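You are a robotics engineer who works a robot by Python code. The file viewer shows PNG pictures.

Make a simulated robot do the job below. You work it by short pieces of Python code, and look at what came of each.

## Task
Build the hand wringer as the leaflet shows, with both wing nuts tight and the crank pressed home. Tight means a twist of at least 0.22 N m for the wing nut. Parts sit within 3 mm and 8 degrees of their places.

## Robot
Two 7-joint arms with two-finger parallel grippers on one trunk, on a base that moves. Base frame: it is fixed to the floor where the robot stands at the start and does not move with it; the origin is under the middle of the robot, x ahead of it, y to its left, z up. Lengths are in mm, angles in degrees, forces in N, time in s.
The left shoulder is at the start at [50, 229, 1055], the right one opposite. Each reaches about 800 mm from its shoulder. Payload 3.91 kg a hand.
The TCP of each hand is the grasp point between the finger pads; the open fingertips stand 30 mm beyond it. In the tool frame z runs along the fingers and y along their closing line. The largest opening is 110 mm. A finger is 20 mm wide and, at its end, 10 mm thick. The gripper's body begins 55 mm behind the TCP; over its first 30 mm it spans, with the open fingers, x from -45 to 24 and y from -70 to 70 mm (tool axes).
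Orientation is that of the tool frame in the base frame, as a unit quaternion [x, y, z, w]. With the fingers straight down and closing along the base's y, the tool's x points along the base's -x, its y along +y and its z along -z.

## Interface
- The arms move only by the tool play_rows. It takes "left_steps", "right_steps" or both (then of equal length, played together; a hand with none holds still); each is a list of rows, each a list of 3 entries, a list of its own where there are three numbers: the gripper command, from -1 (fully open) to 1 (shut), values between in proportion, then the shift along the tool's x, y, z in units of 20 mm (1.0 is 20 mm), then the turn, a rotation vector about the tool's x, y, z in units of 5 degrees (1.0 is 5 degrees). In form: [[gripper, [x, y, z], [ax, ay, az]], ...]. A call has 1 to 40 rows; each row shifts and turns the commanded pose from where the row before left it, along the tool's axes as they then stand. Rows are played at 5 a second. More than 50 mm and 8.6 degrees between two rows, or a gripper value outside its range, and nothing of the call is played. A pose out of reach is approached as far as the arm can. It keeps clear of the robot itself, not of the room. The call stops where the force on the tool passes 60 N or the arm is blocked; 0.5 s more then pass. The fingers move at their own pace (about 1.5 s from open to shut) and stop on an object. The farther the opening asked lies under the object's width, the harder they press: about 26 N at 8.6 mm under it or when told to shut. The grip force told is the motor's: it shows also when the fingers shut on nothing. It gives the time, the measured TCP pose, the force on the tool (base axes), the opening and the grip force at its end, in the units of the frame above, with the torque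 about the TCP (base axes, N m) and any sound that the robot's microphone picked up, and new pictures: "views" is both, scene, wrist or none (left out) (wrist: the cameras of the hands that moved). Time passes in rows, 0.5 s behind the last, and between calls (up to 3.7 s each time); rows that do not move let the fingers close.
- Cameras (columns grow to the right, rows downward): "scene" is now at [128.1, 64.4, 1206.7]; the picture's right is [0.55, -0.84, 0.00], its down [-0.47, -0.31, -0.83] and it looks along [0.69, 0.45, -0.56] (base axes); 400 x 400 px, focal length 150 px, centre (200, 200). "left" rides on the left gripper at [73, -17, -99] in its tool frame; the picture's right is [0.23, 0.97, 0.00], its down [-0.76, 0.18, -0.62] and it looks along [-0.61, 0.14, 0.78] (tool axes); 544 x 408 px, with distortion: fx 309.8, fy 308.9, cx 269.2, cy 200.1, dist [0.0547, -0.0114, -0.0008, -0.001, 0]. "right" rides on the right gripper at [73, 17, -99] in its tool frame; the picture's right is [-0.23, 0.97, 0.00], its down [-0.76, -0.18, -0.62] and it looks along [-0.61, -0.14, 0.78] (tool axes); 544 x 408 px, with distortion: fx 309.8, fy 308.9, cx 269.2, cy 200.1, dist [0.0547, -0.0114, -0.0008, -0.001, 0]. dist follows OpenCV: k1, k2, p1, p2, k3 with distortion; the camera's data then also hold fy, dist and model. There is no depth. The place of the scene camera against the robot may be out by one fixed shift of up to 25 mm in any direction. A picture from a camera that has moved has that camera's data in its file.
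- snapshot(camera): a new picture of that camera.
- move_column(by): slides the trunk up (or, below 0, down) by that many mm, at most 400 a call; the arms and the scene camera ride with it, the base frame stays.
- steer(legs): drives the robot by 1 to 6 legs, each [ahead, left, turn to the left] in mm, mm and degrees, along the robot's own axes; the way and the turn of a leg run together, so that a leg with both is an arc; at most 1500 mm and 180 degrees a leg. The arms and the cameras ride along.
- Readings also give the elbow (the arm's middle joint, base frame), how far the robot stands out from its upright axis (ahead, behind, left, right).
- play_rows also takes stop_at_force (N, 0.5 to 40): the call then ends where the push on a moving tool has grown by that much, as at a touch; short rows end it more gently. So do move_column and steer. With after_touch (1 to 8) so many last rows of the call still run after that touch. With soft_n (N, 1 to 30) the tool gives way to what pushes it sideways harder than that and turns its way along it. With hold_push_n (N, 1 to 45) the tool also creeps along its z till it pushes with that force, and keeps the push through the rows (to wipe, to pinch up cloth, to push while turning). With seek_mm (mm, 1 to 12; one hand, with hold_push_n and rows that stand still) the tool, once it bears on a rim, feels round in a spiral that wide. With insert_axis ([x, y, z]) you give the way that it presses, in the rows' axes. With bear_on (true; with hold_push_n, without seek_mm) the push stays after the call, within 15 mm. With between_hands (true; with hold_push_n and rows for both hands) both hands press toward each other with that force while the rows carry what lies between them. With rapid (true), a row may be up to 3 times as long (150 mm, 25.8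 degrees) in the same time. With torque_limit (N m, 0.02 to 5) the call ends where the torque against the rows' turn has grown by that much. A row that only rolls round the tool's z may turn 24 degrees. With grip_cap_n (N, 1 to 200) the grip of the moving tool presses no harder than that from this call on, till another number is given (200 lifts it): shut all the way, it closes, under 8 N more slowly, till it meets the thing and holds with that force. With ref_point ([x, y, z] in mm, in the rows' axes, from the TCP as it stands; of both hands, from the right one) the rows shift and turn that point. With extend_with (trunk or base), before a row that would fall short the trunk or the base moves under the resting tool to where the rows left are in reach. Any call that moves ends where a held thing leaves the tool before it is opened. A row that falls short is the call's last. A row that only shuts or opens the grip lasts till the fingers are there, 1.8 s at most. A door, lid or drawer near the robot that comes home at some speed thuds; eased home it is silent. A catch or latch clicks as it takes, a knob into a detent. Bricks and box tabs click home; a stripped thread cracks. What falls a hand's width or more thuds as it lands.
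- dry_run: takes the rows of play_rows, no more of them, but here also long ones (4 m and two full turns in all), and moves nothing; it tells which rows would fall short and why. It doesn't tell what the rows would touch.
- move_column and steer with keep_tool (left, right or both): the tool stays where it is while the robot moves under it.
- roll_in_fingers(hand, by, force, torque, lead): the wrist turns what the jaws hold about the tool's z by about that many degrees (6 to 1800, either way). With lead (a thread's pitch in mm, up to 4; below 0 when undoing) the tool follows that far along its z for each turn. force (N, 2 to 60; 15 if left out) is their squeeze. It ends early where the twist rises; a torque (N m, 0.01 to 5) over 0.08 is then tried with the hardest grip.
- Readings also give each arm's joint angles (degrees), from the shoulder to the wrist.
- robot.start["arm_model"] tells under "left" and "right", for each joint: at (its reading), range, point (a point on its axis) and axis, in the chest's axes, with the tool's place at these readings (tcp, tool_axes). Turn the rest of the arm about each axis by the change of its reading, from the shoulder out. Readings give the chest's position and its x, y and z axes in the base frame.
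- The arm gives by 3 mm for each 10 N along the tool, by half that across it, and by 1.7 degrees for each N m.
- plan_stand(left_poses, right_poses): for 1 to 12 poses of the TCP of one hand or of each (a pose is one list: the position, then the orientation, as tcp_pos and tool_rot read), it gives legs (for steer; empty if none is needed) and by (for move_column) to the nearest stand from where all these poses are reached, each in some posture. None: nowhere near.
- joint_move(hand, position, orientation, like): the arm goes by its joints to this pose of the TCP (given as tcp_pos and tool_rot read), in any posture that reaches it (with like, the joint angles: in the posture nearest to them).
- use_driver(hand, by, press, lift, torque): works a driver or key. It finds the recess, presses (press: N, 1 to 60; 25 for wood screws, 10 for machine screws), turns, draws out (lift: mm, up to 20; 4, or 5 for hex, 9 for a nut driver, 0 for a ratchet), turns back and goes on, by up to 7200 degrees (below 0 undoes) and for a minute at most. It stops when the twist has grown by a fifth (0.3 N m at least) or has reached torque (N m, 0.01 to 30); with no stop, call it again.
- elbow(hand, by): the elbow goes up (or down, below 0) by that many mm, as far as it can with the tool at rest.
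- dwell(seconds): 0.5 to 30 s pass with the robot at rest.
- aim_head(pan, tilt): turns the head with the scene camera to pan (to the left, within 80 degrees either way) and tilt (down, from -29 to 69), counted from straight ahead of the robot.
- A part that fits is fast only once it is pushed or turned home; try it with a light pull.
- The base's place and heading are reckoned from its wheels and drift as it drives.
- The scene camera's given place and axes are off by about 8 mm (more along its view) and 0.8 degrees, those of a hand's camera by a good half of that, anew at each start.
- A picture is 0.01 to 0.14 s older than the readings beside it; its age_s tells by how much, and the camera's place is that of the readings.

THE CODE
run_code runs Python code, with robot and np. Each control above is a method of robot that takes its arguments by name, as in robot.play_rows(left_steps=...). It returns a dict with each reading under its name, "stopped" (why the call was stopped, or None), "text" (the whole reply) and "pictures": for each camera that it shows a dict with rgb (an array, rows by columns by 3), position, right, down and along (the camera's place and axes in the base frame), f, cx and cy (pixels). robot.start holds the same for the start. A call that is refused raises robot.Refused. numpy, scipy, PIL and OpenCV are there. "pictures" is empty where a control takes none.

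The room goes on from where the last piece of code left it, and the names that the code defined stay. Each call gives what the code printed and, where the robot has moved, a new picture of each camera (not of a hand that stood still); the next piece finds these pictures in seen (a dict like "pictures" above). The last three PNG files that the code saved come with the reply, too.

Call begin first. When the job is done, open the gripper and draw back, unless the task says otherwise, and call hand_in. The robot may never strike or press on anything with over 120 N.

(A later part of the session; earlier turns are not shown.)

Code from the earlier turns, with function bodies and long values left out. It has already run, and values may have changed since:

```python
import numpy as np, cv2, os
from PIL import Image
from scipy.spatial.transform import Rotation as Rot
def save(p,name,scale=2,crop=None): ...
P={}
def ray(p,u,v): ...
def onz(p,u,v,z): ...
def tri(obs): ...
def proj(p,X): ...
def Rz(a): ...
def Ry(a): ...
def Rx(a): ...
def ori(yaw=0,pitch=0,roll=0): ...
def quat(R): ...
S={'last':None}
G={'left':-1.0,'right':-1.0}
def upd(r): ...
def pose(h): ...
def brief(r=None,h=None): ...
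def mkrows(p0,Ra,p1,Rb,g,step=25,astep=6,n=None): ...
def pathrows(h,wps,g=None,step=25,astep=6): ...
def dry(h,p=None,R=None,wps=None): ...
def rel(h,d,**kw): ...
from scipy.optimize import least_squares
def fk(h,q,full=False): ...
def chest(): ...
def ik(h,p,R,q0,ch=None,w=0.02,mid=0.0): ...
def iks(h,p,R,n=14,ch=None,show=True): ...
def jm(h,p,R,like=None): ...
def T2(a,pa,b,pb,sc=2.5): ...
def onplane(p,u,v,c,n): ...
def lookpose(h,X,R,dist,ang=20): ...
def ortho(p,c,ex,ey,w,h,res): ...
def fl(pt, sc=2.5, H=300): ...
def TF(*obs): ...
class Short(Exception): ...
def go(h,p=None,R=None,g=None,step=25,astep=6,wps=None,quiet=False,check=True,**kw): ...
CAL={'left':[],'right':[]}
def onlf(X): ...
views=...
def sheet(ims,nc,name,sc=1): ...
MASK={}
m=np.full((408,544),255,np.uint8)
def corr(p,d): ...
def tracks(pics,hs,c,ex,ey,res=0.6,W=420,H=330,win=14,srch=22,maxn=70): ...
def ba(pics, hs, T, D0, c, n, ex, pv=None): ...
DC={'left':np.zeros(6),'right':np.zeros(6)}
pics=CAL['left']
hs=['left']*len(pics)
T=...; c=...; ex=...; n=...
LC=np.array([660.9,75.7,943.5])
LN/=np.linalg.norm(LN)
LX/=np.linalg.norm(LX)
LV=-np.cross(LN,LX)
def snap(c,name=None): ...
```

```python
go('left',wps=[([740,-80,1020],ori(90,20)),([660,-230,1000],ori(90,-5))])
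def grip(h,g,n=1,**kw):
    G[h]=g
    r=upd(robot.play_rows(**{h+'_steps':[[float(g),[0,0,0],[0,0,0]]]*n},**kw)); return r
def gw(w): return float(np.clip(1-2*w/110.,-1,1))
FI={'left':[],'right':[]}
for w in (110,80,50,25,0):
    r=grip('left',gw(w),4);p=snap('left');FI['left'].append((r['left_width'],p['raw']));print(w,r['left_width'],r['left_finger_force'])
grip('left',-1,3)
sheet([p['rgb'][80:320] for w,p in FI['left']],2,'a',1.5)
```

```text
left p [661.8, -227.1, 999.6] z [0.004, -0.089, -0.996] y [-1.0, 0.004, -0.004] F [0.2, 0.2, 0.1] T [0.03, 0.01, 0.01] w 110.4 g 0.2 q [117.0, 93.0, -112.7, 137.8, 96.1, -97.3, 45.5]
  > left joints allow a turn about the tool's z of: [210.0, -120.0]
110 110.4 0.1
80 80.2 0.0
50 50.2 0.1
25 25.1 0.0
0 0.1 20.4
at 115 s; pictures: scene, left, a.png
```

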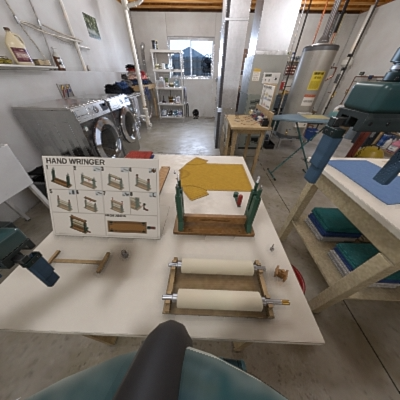

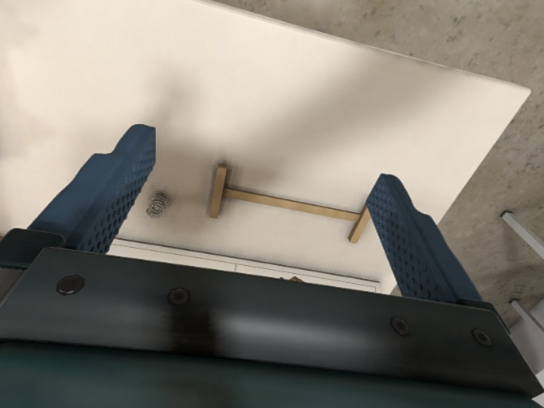

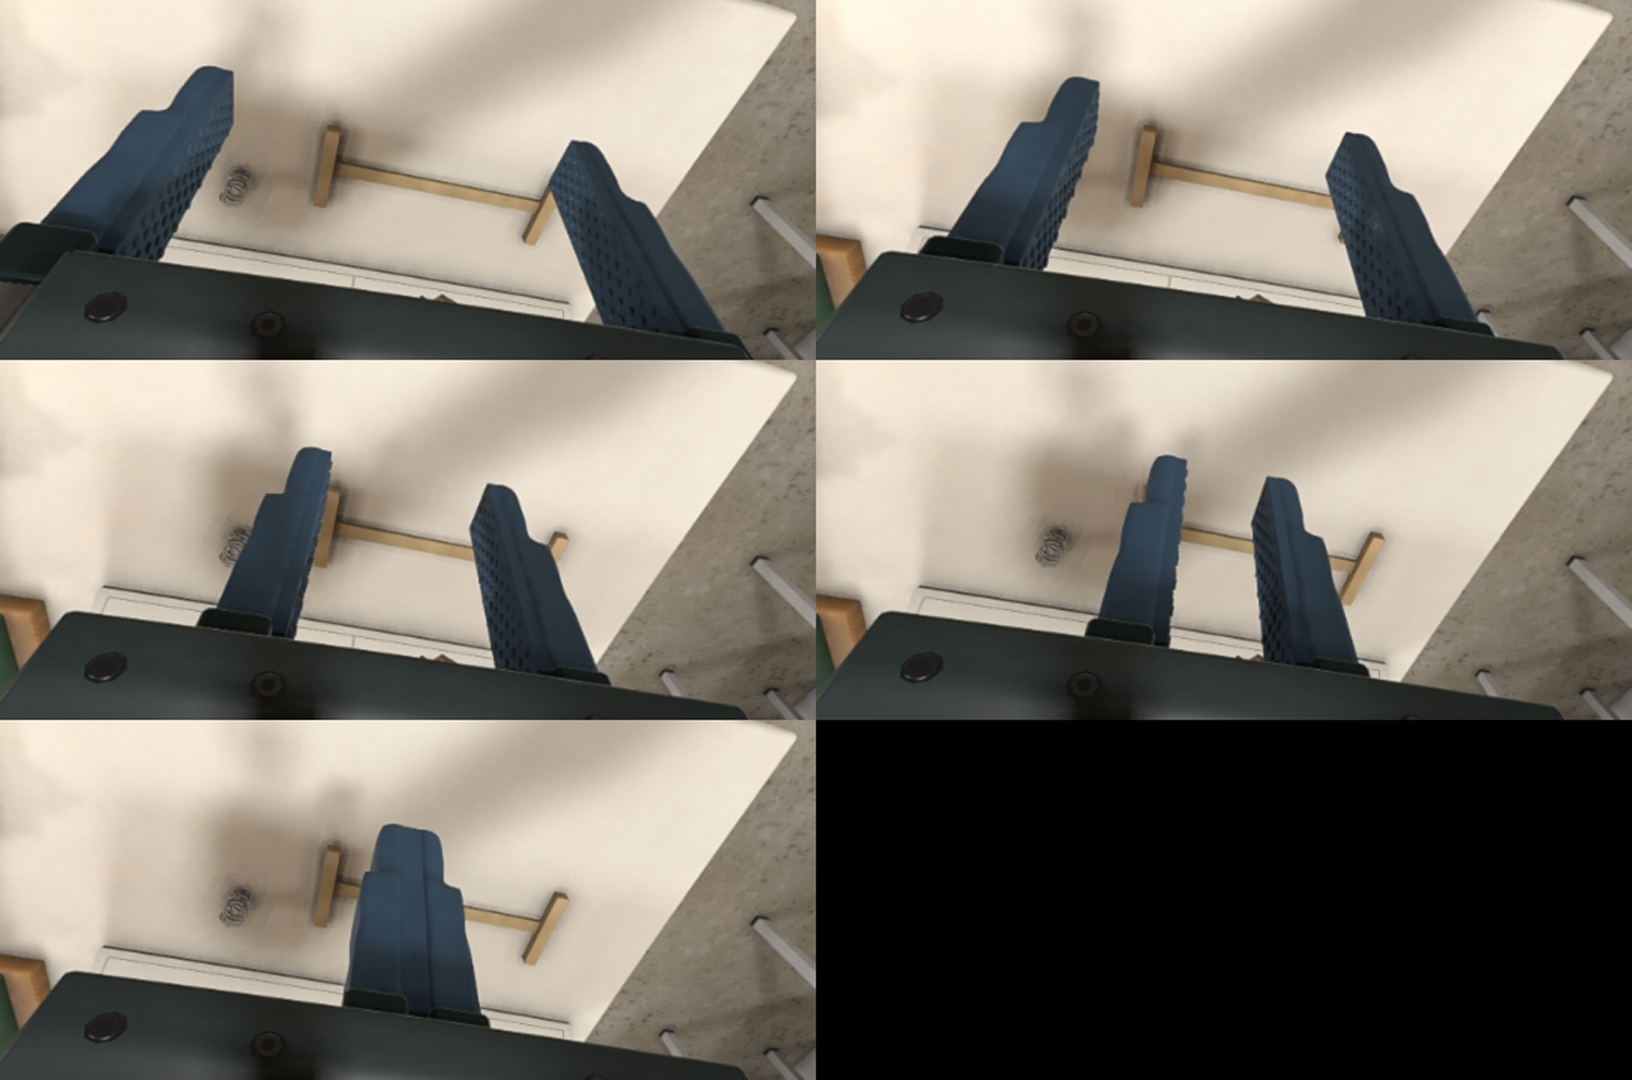

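```python
MOUNT={'left':[],'right':[]}
def addmount(r,h,p):
    R=Rot.from_quat(r[h+'_tool_rot']).as_matrix();t=np.array(r[h+'_tcp_pos'])
    MOUNT[h].append((R.T@(np.array(p['position'])-t),R.T@np.stack([p['right'],p['down'],p['along']],1)))
for h in('left','right'):
    addmount(robot.start,h,robot.start['pictures'][h])
    r=robot.snapshot(camera=h); print(list(r.keys())); addmount(r if h+'_tool_rot' in r else S['last'],h,r['pictures'][h])
    for m in MOUNT[h]: print(h,m[0],m[1].T.round(4).tolist())
```

```text
['stopped', 'text', 'taken', 'pictures']
left [ 72.94 -16.95 -97.45] [[0.2253, 0.9743, -0.0008], [-0.7633, 0.176, -0.6216], [-0.6054, 0.1406, 0.7833]]
left [ 72.63 -16.92 -97.37] [[0.2275, 0.9738, -0.0001], [-0.759, 0.1772, -0.6264], [-0.6101, 0.1425, 0.7795]]
['stopped', 'text', 'taken', 'pictures']
right [ 74.53  16.05 -98.85] [[-0.2248, 0.9745, -0.0015], [-0.761, -0.1765, -0.6243], [-0.6085, -0.1392, 0.7812]]
right [ 74.03  18.11 -98.09] [[-0.2266, 0.9741, -0.0001], [-0.7605, -0.1771, -0.6248], [-0.6085, -0.1414, 0.7808]]
at 115 s; pictures: none, as the robot has not moved
```

```python
def snap(c,name=None):
    r=robot.snapshot(camera=c); p0=r['pictures'][c]; p0['cam']=c; p0['rd']={k:v for k,v in S['last'].items() if k!='pictures'}
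    p=corr(p0,DC[c]) if c in DC else p0
    p=dict(p);p['raw']=p0
    if name: P[name]=p
    return p
go('left',[560,-260,1120],ori(90,0))
go('right',[1000,-150,1150],ori(110,20))
views=[([740,60,940],ori(100,25),330),([740,60,940],ori(135,35),310),([740,60,940],ori(110,35,40),300),
       ([740,60,940],ori(75,30),300),([740,60,940],ori(110,35,-40),300),([740,40,900],ori(100,0),300),([740,90,980],ori(105,50),270),([740,40,900],ori(65,5),290),([720,40,900],ori(140,10),290),([740,60,940],ori(100,25),330)]
for X,R,d in views:
    pp=lookpose('right',onlf(X),R,d)
    clr=min((pp+R@[0,sy*65,30]-LC)@LN for sy in(-1,1))
    q,e,m=ik('right',pp,R,S['last']['right_joint angles'])
    print(pp,'clr %.0f'%clr,q.round(0),'%.1f %.0f'%(e,m),[ (x+chest()[0]).round(0) for x in (chest()[1]@np.array(fk('right',q,True)[2])[[3,5]].T).T])
```

```text
left p [559.1, -261.5, 1119.7] z [-0.001, -0.004, -1.0] y [-1.0, 0.003, 0.001] F [-0.4, 0.0, 0.7] T [-0.01, 0.01, 0.0] w 109.9 g 0.0 q [97.4, 107.3, -67.1, 126.9, 107.3, -115.3, 22.8]
  > left joints allow a turn about the tool's z of: [190.0, -150.0]
right p [1001.6, -150.2, 1150.2] z [-0.118, 0.321, -0.94] y [-0.94, -0.34, 0.002] F [0.6, 0.4, 0.0] T [0.02, 0.03, 0.0] w 110.2 g 0.0 q [117.9, 20.5, -85.0, 118.8, 100.3, -86.2, 80.2]
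  > right joints allow a turn about the tool's z of: [90.0, -250.0]
[ 739.24  -56.83 1107.62] clr 160 [108. -22. -90.  65.  83. -78.  78.] 31.1 1 [array([1097., -175., 1264.]), array([ 799., -140., 1275.])]
[ 821.62  -41.33 1072.14] clr 99 [105.  -3. -96.  88.  78. -60.  53.] 0.0 20 [array([1197., -143., 1256.]), array([ 899., -118., 1228.])]
[ 747.2   -47.49 1077.38] clr 146 [100. -22. -90.  69.  67. -77. 114.] 8.7 1 [array([1097., -166., 1229.]), array([ 797., -150., 1231.])]
[ 691.82  -37.64 1077.05] clr 125 [100. -22. -90.  67.  70. -75. 102.] 88.5 1 [array([1097., -166., 1229.]), array([ 798., -138., 1234.])]
[ 788.96  -53.76 1063.25] clr 112 [ 111.  -17. -102.   79.   78.  -69.   42.] 0.0 6 [array([1121., -169., 1278.]), array([ 826., -156., 1219.])]
[ 726.29   14.77 1077.08] clr 92 [100. -22. -90.  46.  98. -75.  58.] 76.8 1 [array([1097., -166., 1229.]), array([ 828.,  -35., 1253.])]
[ 758.48  -34.96 1061.77] clr 109 [ 92. -22. -91.  75.  43. -83.  85.] 0.6 1 [array([1097., -162., 1189.]), array([ 797., -175., 1184.])]
[ 706.84   17.57 1064.88] clr 71 [ 98. -22. -90.  49.  92. -72.  96.] 89.2 1 [array([1097., -165., 1220.]), array([ 821.,  -48., 1238.])]
[ 750.64   -2.16 1060.52] clr 63 [ 99. -22. -90.  48.  94. -75.  20.] 34.9 1 [array([1097., -165., 1221.]), array([ 823.,  -44., 1239.])]
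[ 739.24  -56.83 1107.62] clr 160 [108. -22. -90.  65.  83. -78.  78.] 31.1 1 [array([1097., -175., 1264.]), array([ 799., -140., 1275.])]
at 120 s; pictures: scene, right, left
```

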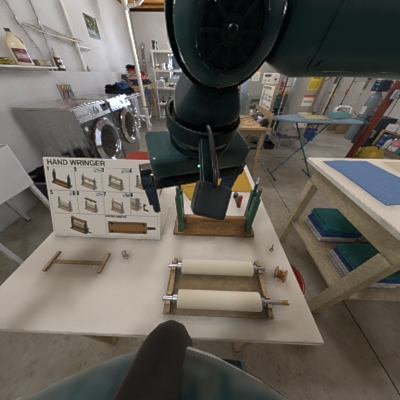

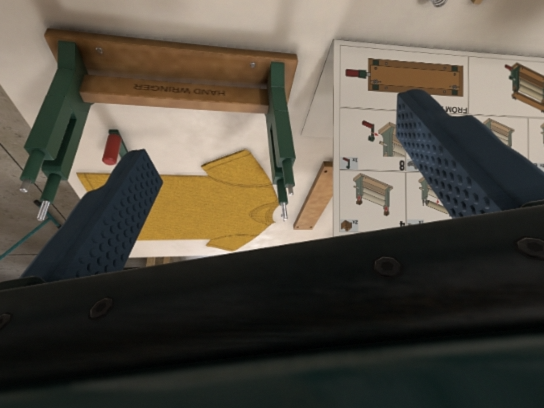

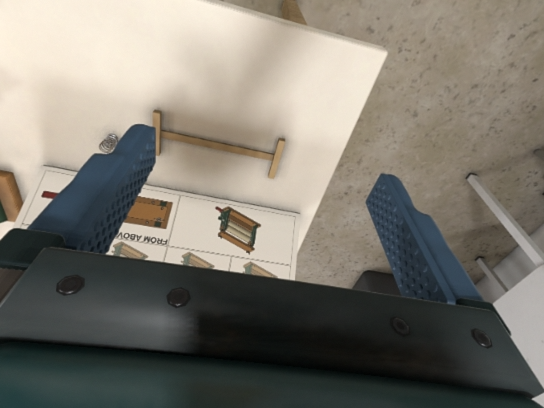

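```python
views=[([850,-110,1090],ori(115,30)),([850,-90,1060],ori(140,35)),([830,-110,1060],ori(120,35,40)),([830,-100,1080],ori(120,30,-45)),
       ([820,-70,1100],ori(110,5)),([810,-110,1020],ori(110,50)),([820,-80,1090],ori(150,10)),([810,-90,1090],ori(85,20)),([820,-140,980],ori(115,40)),([850,-110,1090],ori(115,30)),([850,-60,1090],ori(125,20,-70))]
for pp,R in views:
    try: go('right',pp,R,quiet=True)
    except Short as e: print('skip',pp,str(e)[:150]); continue
    upd(robot.dwell(seconds=0.5))
    CAL['right'].append(snap('right')['raw'])
print(len(CAL['right']))
sheet([p['rgb'][:300] for p in CAL['right']],3,'a')
pics=CAL['right'];hs=['right']*len(pics)
for it in range(2):
    T=tracks([corr(p,DC[h]) for p,h in zip(pics,hs)],hs,LC+[-10,0,0],LX,LV,W=400,H=300)
    D,c,n=ba(pics,hs,T,DC,LC,LN,LX);DC.update(D)
D,c,n=ba(pics,hs,T,DC,LC,LN,LX,pv=(0.7,0.15))
```

```text
11
obs 1247 median px 0.41 per view [0.2, 0.83, 0.22, 0.17, 0.54, 0.22, 0.41, 1.97, 1.35, 0.58, 0.2]
{'right': array([ 0.22,  3.22,  7.88, -0.34, -0.02,  0.04])} [660.92  76.58 942.99] [-0.0226, -0.866, 0.4996]
sd [0.21 0.19 0.15 0.03 0.03 0.02 0.12 0.05 0.06]
obs 952 median px 0.38 per view [0.22, 0.82, 0.18, 0.15, 0.51, 0.21, 0.41, 2.0, 1.32, 0.54, 0.18]
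{'right': array([ 0.37,  2.9 ,  7.85, -0.4 , -0.06,  0.06])} [660.92  76.67 942.94] [-0.0232, -0.8658, 0.4999]
sd [0.23 0.21 0.17 0.03 0.04 0.03 0.14 0.05 0.07]
obs 952 median px 0.07 per view [0.06, 0.06, 0.07, 0.05, 0.07, 0.08, 0.06, 0.08, 0.08, 0.07, 0.07]
{'right': array([ 0.65,  3.56,  7.57, -0.3 ,  0.02, -0.03])} [660.91  76.16 943.23] [-0.0202, -0.865, 0.5014]
sd [0.58 0.93 1.65 0.09 0.15 0.17 1.45 0.16 0.14]
[[ 0.05  0.13 -0.39 -0.01  0.02 -0.  ]
 [ 0.23  0.46  0.21 -0.07  0.03 -0.04]
 [-0.14 -0.07  0.1   0.05 -0.   -0.04]
 [ 0.16  0.01  0.04 -0.06 -0.03  0.06]
 [-0.48 -0.12 -0.11  0.02 -0.06  0.09]
 [ 0.02 -0.06 -0.04  0.02  0.01  0.01]
 [ 0.07 -0.21 -0.12  0.03  0.04 -0.01]
 [ 0.74  0.03  0.14 -0.    0.2   0.01]
 [-0.66 -0.1  -0.32  0.01 -0.13 -0.04]
 [ 0.1  -0.38  1.03  0.04 -0.05 -0.02]
 [-0.1   0.33 -0.25 -0.02  0.02 -0.01]]
at 151 s; pictures: scene, right, a.png
```

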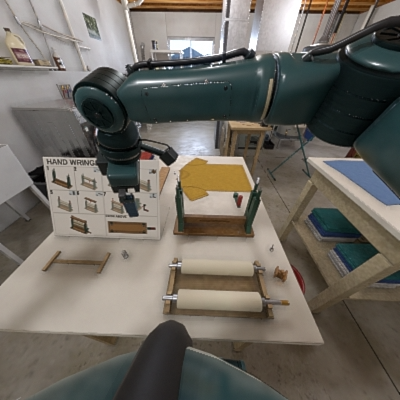

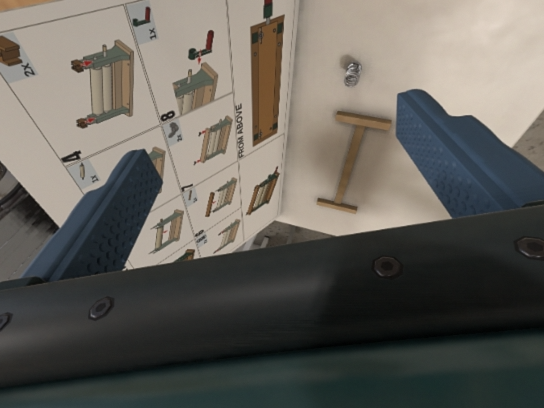

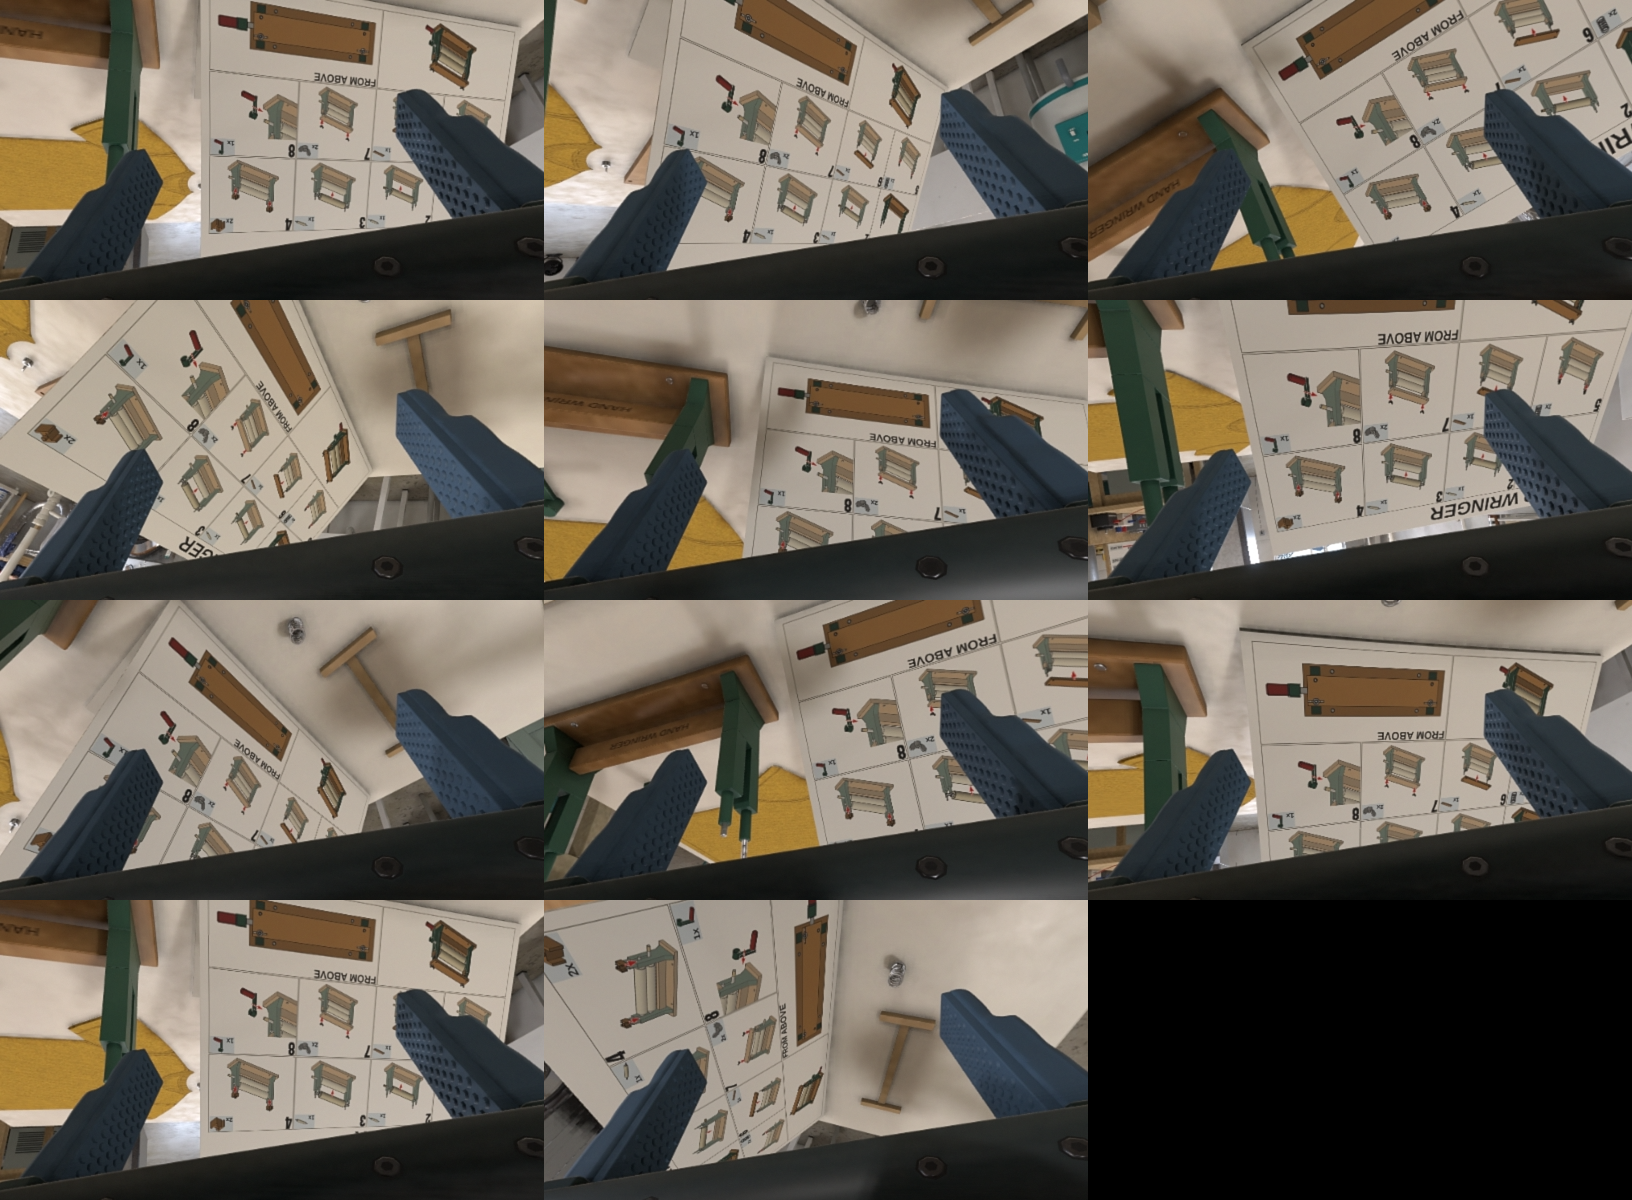

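```python
DC.update(D)
go('right',wps=[([950,-150,1120],ori(100,10)),([850,-220,1000],ori(100,-5))])
for w in (110,80,50,25,0):
    r=grip('right',gw(w),4);p=snap('right');FI['right'].append((r['right_width'],p['raw']))
grip('right',-1,3)
for p in CAL['right']: addmount(p['rd'],'right',p)
a=np.array([m[0] for m in MOUNT['right']]);print('pos',a.mean(0),a.std(0))
Rs=Rot.from_matrix([m[1] for m in MOUNT['right']]);Rm=Rs.mean();print(Rm.as_matrix().T.round(4).tolist(),np.degrees((Rm.inv()*Rs).as_rotvec()).std(0))
pics=CAL['left']+CAL['right'];hs=['left']*len(CAL['left'])+['right']*len(CAL['right'])
T=tracks([corr(p,DC[h]) for p,h in zip(pics,hs)],hs,LC+[-10,0,0],LX,LV,W=400,H=300,srch=12)
D,c,n=ba(pics,hs,T,DC,LC,LN,LX,pv=(0.6,0.12))
```

```text
right p [848.2, -220.5, 998.1] z [0.023, -0.09, -0.996] y [-0.985, -0.172, -0.008] F [-0.2, -0.4, -0.3] T [0.04, 0.03, -0.01] w 110.2 g 0.0 q [109.2, -15.7, -102.8, 91.2, 114.6, -72.8, 90.1]
  > right joints allow a turn about the tool's z of: [90.0, -260.0]
pos [ 73.52  17.55 -98.85] [0.71 0.89 0.64]
[[-0.2269, 0.9739, -0.0007], [-0.7615, -0.1778, -0.6233], [-0.6071, -0.1409, 0.782]] [0.06 0.06 0.07]
obs 2392 median px 0.08 per view [0.08, 0.07, 0.08, 0.09, 0.08, 0.08, 0.12, 0.1, 0.08, 0.17, 0.13, 0.12, 0.08, 0.08, 0.08, 0.07, 0.08, 0.06, 0.08, 0.09, 0.08, 0.06, 0.09]
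{'left': array([ 0.12, -4.91, -9.92, -0.12, -0.09,  0.31]), 'right': array([ 0.39,  3.96,  6.96, -0.33, -0.03,  0.  ])} [660.91  76.08 943.28] [-0.0208, -0.8656, 0.5003]
sd [0.36 0.51 0.68 0.06 0.08 0.08 0.41 0.55 0.79 0.06 0.08 0.07 0.53 0.07 0.06]
[[ 0.1   0.14 -2.3  -0.07 -0.    0.03]
 [-0.85 -0.57  0.35 -0.05  0.03 -0.14]
 [ 0.03 -0.21 -0.11  0.06  0.02 -0.05]
 [-0.03 -0.08  0.92  0.02 -0.02 -0.05]
 [-0.24  0.27  0.26 -0.09 -0.15 -0.05]
 [-0.19  0.58 -0.36  0.    0.02  0.05]
 [ 0.16  0.82 -1.52  0.28  0.27 -0.13]
 [-0.23 -0.31  0.42  0.1  -0.04  0.05]
 [ 0.68  0.47  1.09 -0.16 -0.21  0.3 ]
 [ 0.55 -1.16  0.65  0.01 -0.08  0.07]
 [ 0.97 -0.19 -0.25 -0.04  0.16  0.01]
 [-1.03  0.03 -0.68  0.03  0.05  0.  ]
 [-0.03  0.25 -0.19  0.    0.02  0.01]
 [ 0.27  0.37  0.17 -0.08  0.03 -0.06]
 [-0.01  0.04  0.1  -0.    0.01 -0.03]
 [ 0.04 -0.14 -0.1  -0.04 -0.03  0.05]
 [-0.64 -0.15 -0.23  0.03 -0.05  0.1 ]
 [ 0.06 -0.07  0.31 -0.02 -0.01 -0.01]
 [ 0.21 -0.18 -0.35  0.06  0.03 -0.01]
 [ 0.69  0.09  0.13 -0.02  0.18  0.03]
 [-0.69 -0.03 -0.09  0.   -0.13 -0.06]
 [-0.07 -0.37  1.19  0.03 -0.04 -0.  ]
 [ 0.07  0.19 -0.53  0.03  0.03 -0.02]]
at 164 s; pictures: scene, right
```

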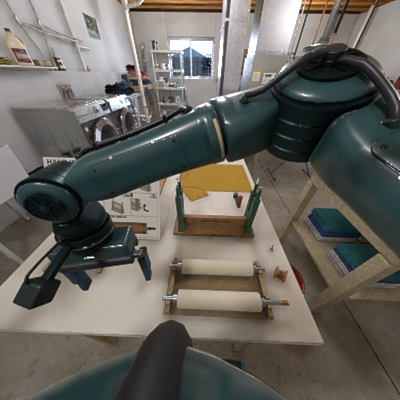

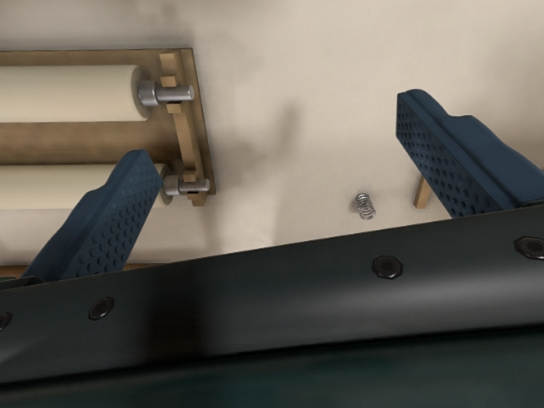

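```python
DC.update(D);LC,LN=c,n
NOM={'right':(np.array([73.3,17.2,-98.7]),np.array([[-0.2269,0.9739,0],[-0.7615,-0.1775,-0.6233],[-0.6071,-0.1412,0.782]]).T)}
NOM['left']=(np.array([73.3,-17.2,-98.7]),np.array([[0.2269,0.9739,0],[-0.7615,0.1775,-0.6233],[-0.6071,0.1412,0.782]]).T)
def intool(p):
    # the same picture, with its camera placed in the tool frame
    h=p['cam'];q=dict(p.get('raw',p));q['position']=NOM[h][0];q['right'],q['down'],q['along']=NOM[h][1].T
    return corr(q,DC[h])
def view(p,name,crop=None,sc=4,pts=(),lines=(),flip=False,grid=True,gain=1.0):
    x0,y0,x1,y1=crop or (0,0,p['rgb'].shape[1],p['rgb'].shape[0])
    im=cv2.resize(np.ascontiguousarray(p['rgb'][y0:y1,x0:x1]),None,fx=sc,fy=sc,interpolation=cv2.INTER_CUBIC)
    if gain!=1: im=(255*(im/255.)**(1/gain)).astype(np.uint8)
    t=lambda uv:(np.array(uv)-[x0,y0]+.5)*sc-.5
    for L in lines:
        uv=t(proj(p,np.array(L))); cv2.polylines(im,[(uv*16).astype(np.int32)],False,(255,255,0),1,cv2.LINE_AA,4)
    for X in pts:
        u,v=t(proj(p,X)[0]); cv2.circle(im,(int(u*16),int(v*16)),40,(255,0,0),1,cv2.LINE_AA,4)
    if grid:
        st=10 if sc>=4 else 20 if sc>=2.5 else 50
        for u in range((x0//st+1)*st,x1,st):
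            a=int(t((u,0))[0]);cv2.line(im,(a,0),(a,8),(0,255,255),1);cv2.putText(im,str(u),(a-12,20),0,0.38,(0,255,255),1,cv2.LINE_AA)
        for v in range((y0//st+1)*st,y1,st):
            a=int(t((0,v))[1]);cv2.line(im,(0,a),(8,a),(0,255,255),1);cv2.putText(im,str(v),(10,a+4),0,0.38,(0,255,255),1,cv2.LINE_AA)
    if flip: im=im[::-1,::-1]
    if name: Image.fromarray(np.ascontiguousarray(im)).save(name+'.png')
    return im
for h,nm in(('left','a'),('right','b')):
    ims=[]
    for w,p in FI[h][:3:2]:
        p['cam']=h;q=intool(p)
        L=[[[10,s*w/2,-30],[10,s*w/2,30],[-10,s*w/2,30],[-10,s*w/2,-30]] for s in(-1,1)]
        ims.append(view(q,None,(110,75,450,225),4.5,lines=L,gain=1.5))
    save(np.vstack(ims),nm,1)
```

```text
at 164 s; pictures: a.png, b.png
```

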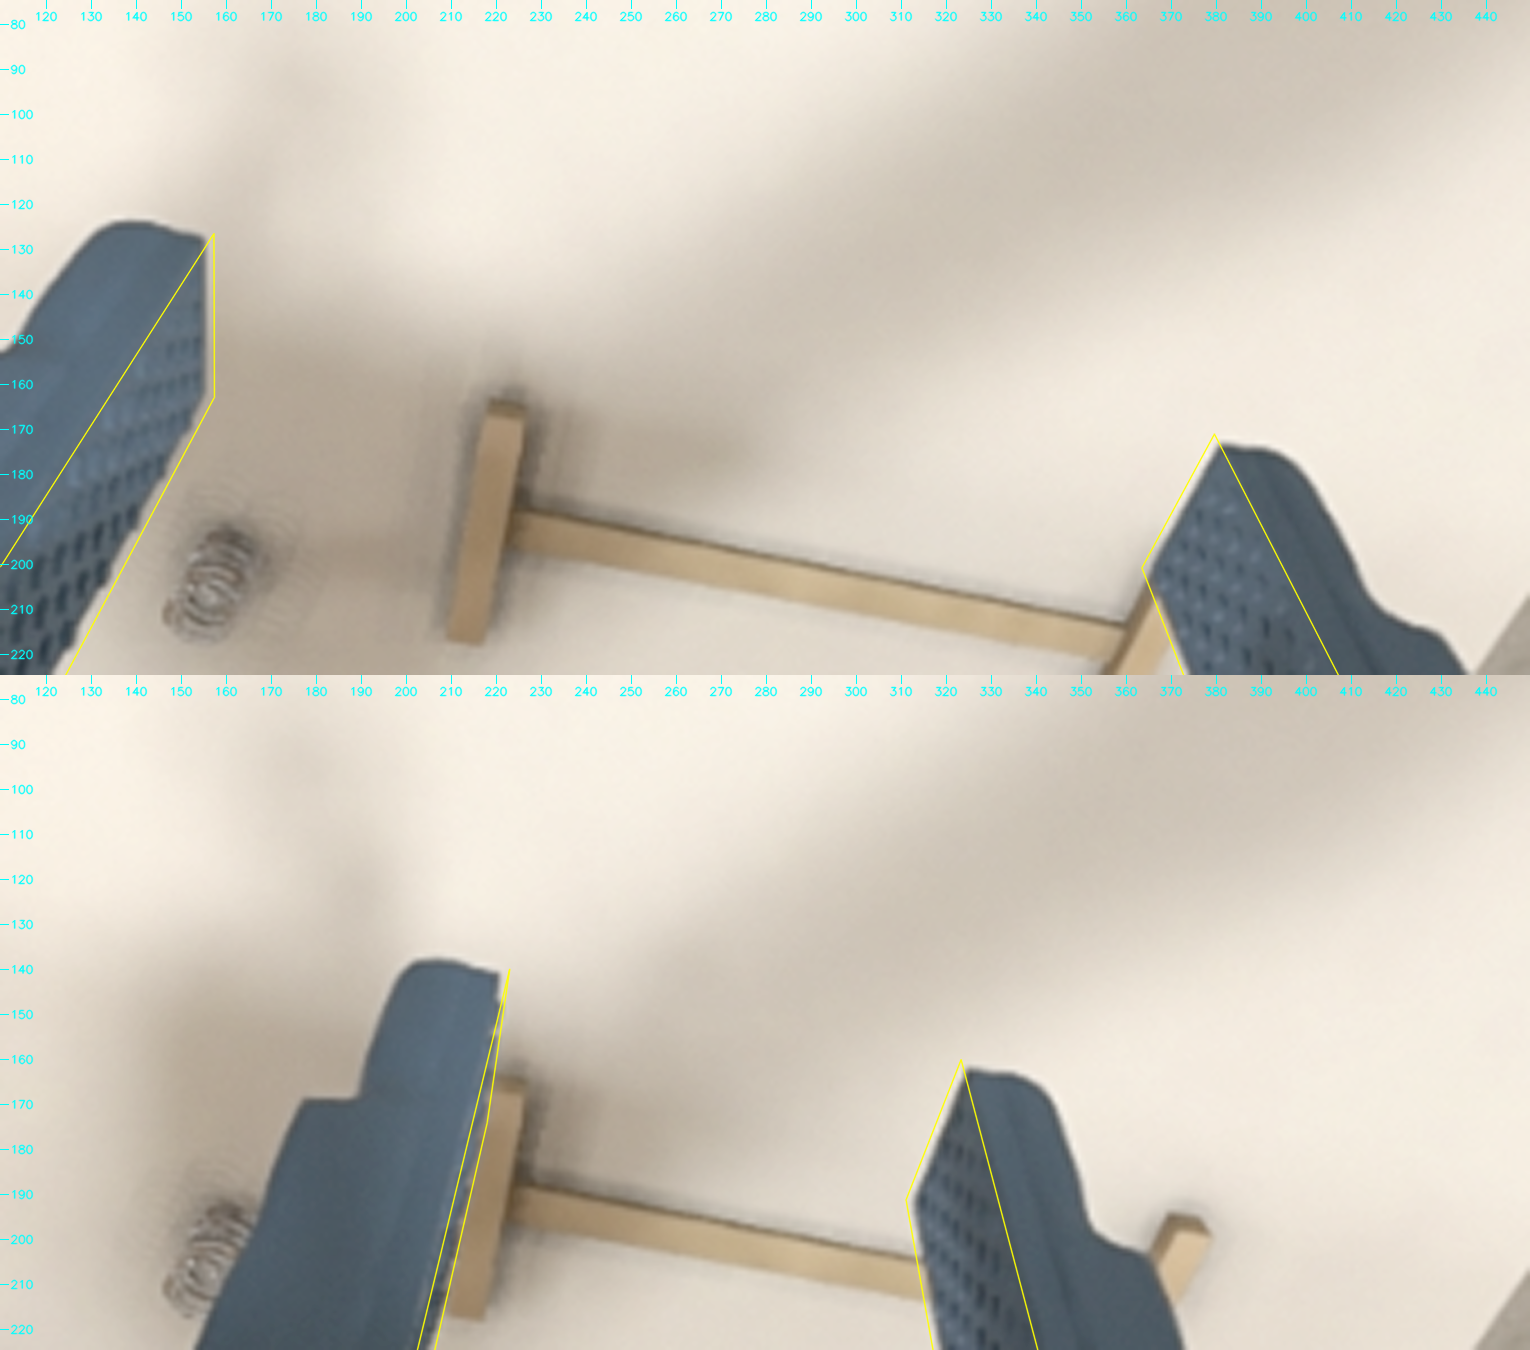

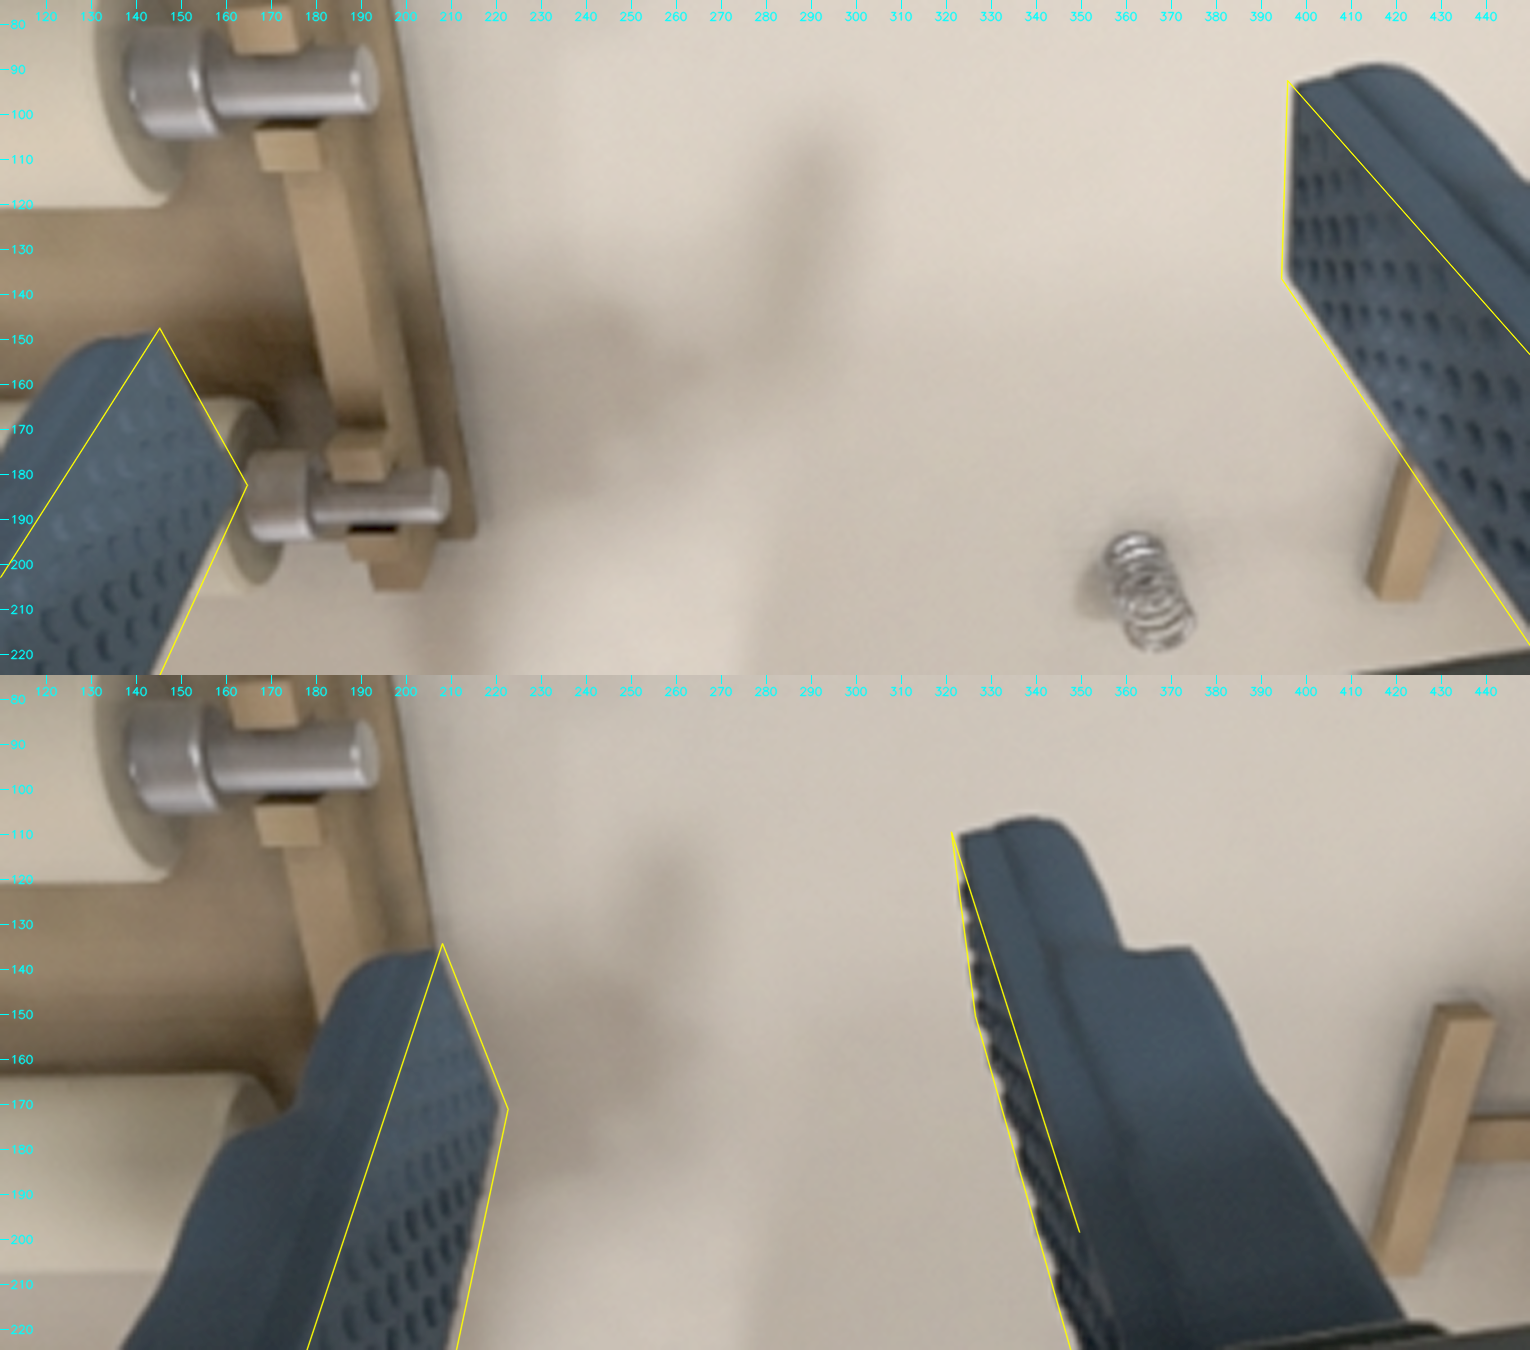

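```python
def shot(h,name,p=None,R=None,wps=None,**kw):
    go(h,p,R,wps=wps,quiet=True,**kw); upd(robot.dwell(seconds=0.5)); return snap(h,name)
shot('right','f1',wps=[([950,-170,1100],ori(100,10)),([1080,-90,1090],ori(100,25))])
shot('right','f2',[1070,60,1150],ori(100,-10))
shot('right','f3',wps=[([1250,-20,1150],ori(140,10)),([1310,50,1060],ori(185,35))])
for n,k in (('a','f1'),('b','f2'),('c','f3')): view(P[k],n,(0,0,544,290),2.8,gain=1.3)
```

```text
at 175 s; pictures: scene, right, a.png, b.png, c.png
```

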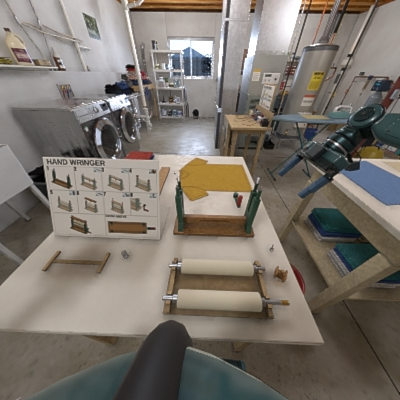

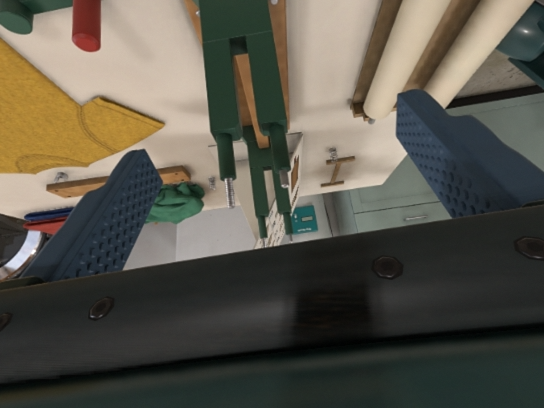

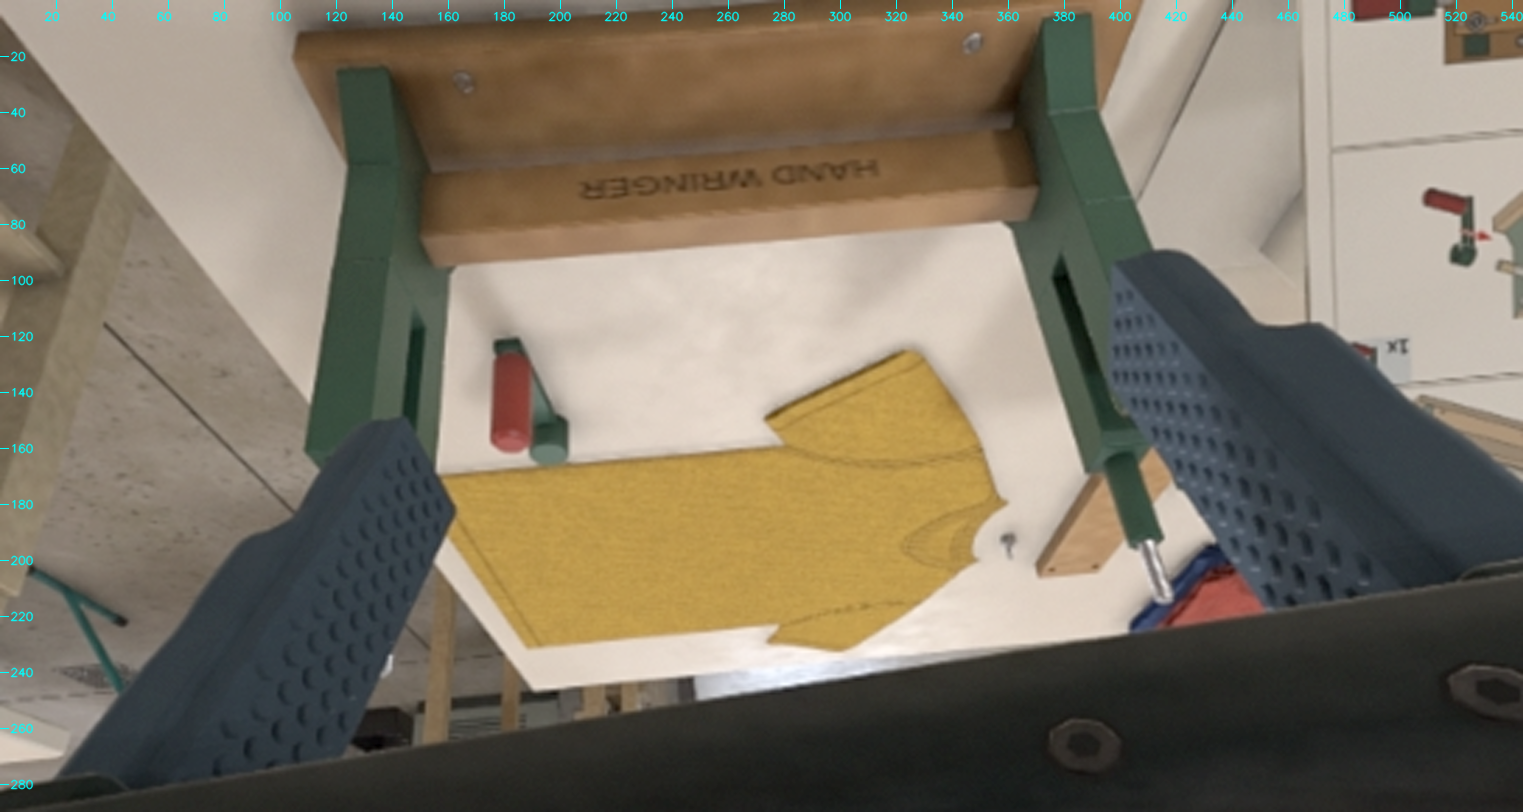

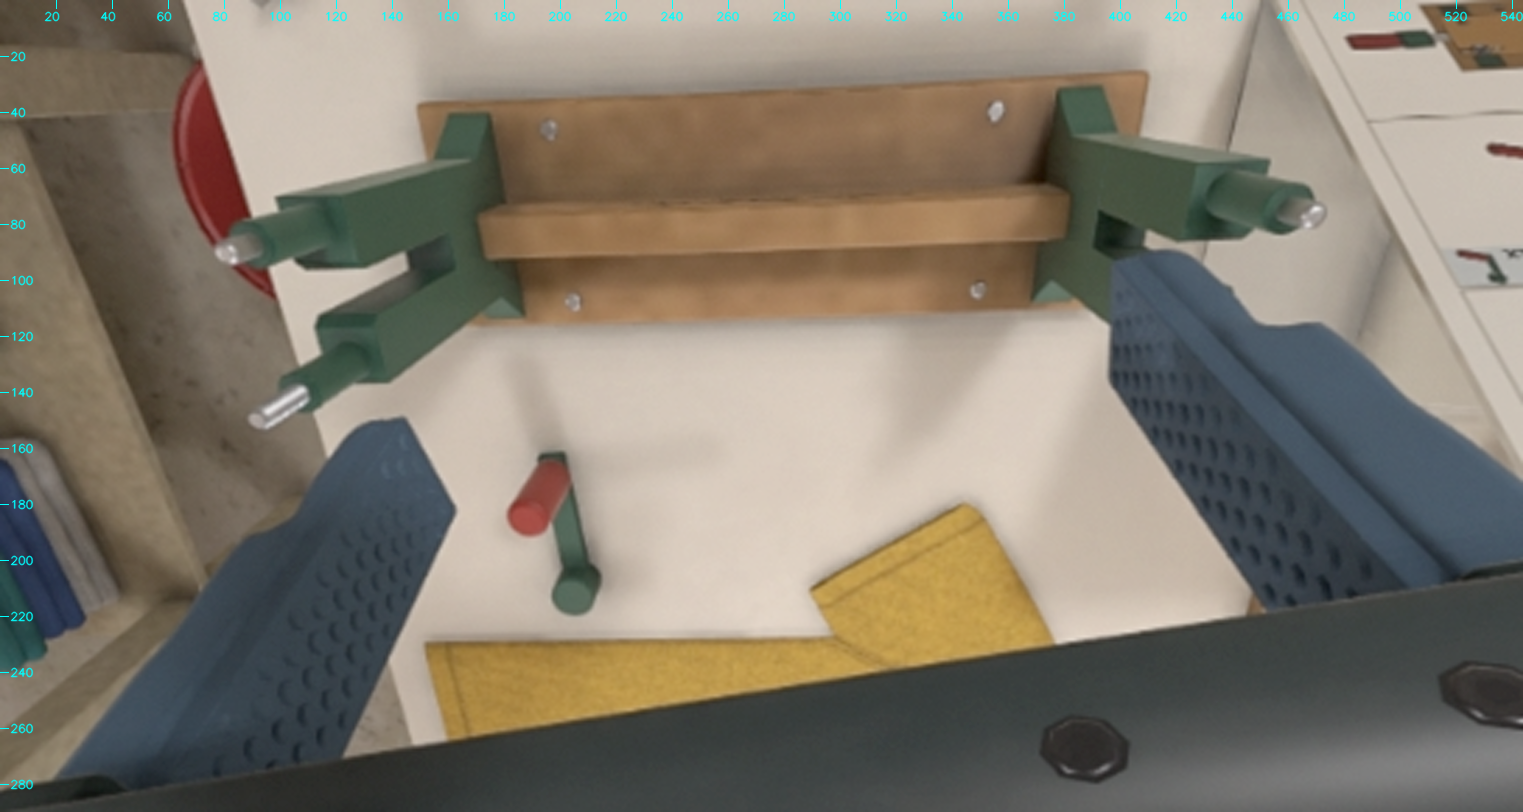

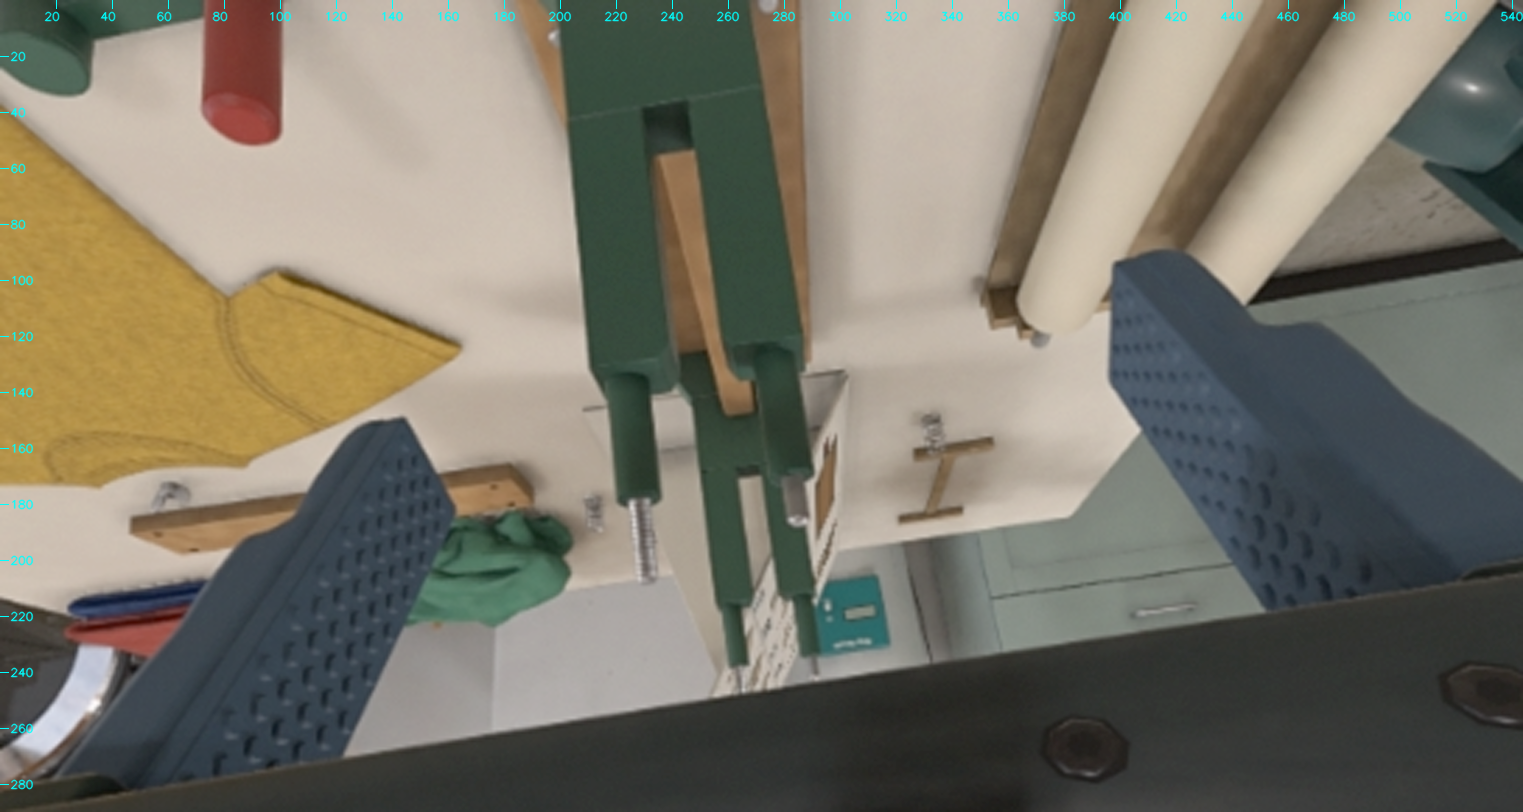

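```python
def D2(pt,sc=2.8,o=(0,0)): return ((pt[0]+.5)/sc-.5+o[0],(pt[1]+.5)/sc-.5+o[1])
def TT(*obs,sc=2.8): return tri([(P[n],*D2(pt,sc)) for n,pt in obs])
print('RF pin',TT(('f2',(228,254)),('f3',(797,521))))
print('RR stud',TT(('f2',(260,421)),('f3',(647,578))))
print('RF screw',TT(('f2',(548,129)),('f3',(768,4)),('f1',(463,81))))
print('LF screw',TT(('f2',(996,110)),('f1',(973,42))))
print('base RF',TT(('f2',(418,104)),('f1',(293,58))))
print('slot bottom outer rear',TT(('f2',(407,277)),('f3',(643,109))))
print('slot bottom outer front',TT(('f2',(408,255)),('f3',(690,100))))
print('top outer front',TT(('f2',(277,198)),('f3',(802,334)),('f1',(306,454))))
print('top outer rear',TT(('f2',(327,381)),('f3',(591,372))))
print('LF pin',TT(('f2',(1312,214)),('f3',(816,676))))
print('crank handle top',TT(('f2',(527,518)),('f3',(241,119)),('f1',(511,439))))
print('crank hub top',TT(('f2',(573,596)),('f3',(38,64)),('f1',(548,455))))
```

```text
RF pin (array([1204.19,   43.68, 1027.33]), [0.4, 0.4])
RR stud (array([1205.1 ,   84.43, 1036.83]), [0.4, 0.4])
RF screw (array([1171.07,   26.21,  821.32]), [1.7, 0.8, 1.3])
LF screw (array([972.58,  30.47, 819.36]), [1.3, 1.3])
base RF (array([1229.17,   15.22,  817.35]), [2.0, 2.0])
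slot bottom outer rear (array([1215.5 ,   71.3 ,  900.34]), [2.4, 2.4])
slot bottom outer front (array([1213.66,   60.43,  898.94]), [5.2, 5.2])
top outer front (array([1215.4 ,   35.28,  980.39]), [2.0, 0.9, 1.8])
top outer rear (array([1215.5 ,   91.19,  980.7 ]), [0.1, 0.1])
LF pin (array([ 938.54,   46.82, 1028.12]), [0.6, 0.6])
crank handle top (array([1201.93,  198.94,  863.93]), [1.3, 0.3, 1.3])
crank hub top (array([1199.22,  270.05,  825.9 ]), [2.6, 0.5, 2.5])
at 175 s; pictures: none, as the robot has not moved
```

```python
R=ori(185,45); shot('right','f4',lookpose('right',[1215,64,955],R,215),R)
R=ori(140,10); shot('right','f5',wps=[([1280,50,1100],ori(170,20)),(lookpose('right',[1205,64,1000],R,200),R)])
R=ori(100,-10); shot('right','f6',lookpose('right',[1205,64,1000],R,210,),R)
for n,k in (('a','f4'),('b','f5'),('c','f6')): view(P[k],n,(140,0,400,240),5,gain=1.5)
brief()
```

```text
left p [558.5, -261.4, 1119.7] z [-0.003, 0.003, -1.0] y [-1.0, 0.003, 0.003] F [0.1, 0.0, 0.6] T [-0.01, 0.03, 0.02] w 109.9 g 0.1 q [96.8, 107.7, -66.3, 127.1, 107.4, -114.9, 22.8]
right p [1193.8, 81.8, 1094.7] z [0.035, -0.172, -0.984] y [-0.985, -0.174, -0.004] F [0.0, 0.0, -0.1] T [-0.04, 0.0, 0.01] w 110.2 g 0.1 q [109.7, 19.3, -111.8, 51.9, 116.8, -99.7, 19.2]
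at 182 s; pictures: scene, right, a.png, b.png, c.png
```

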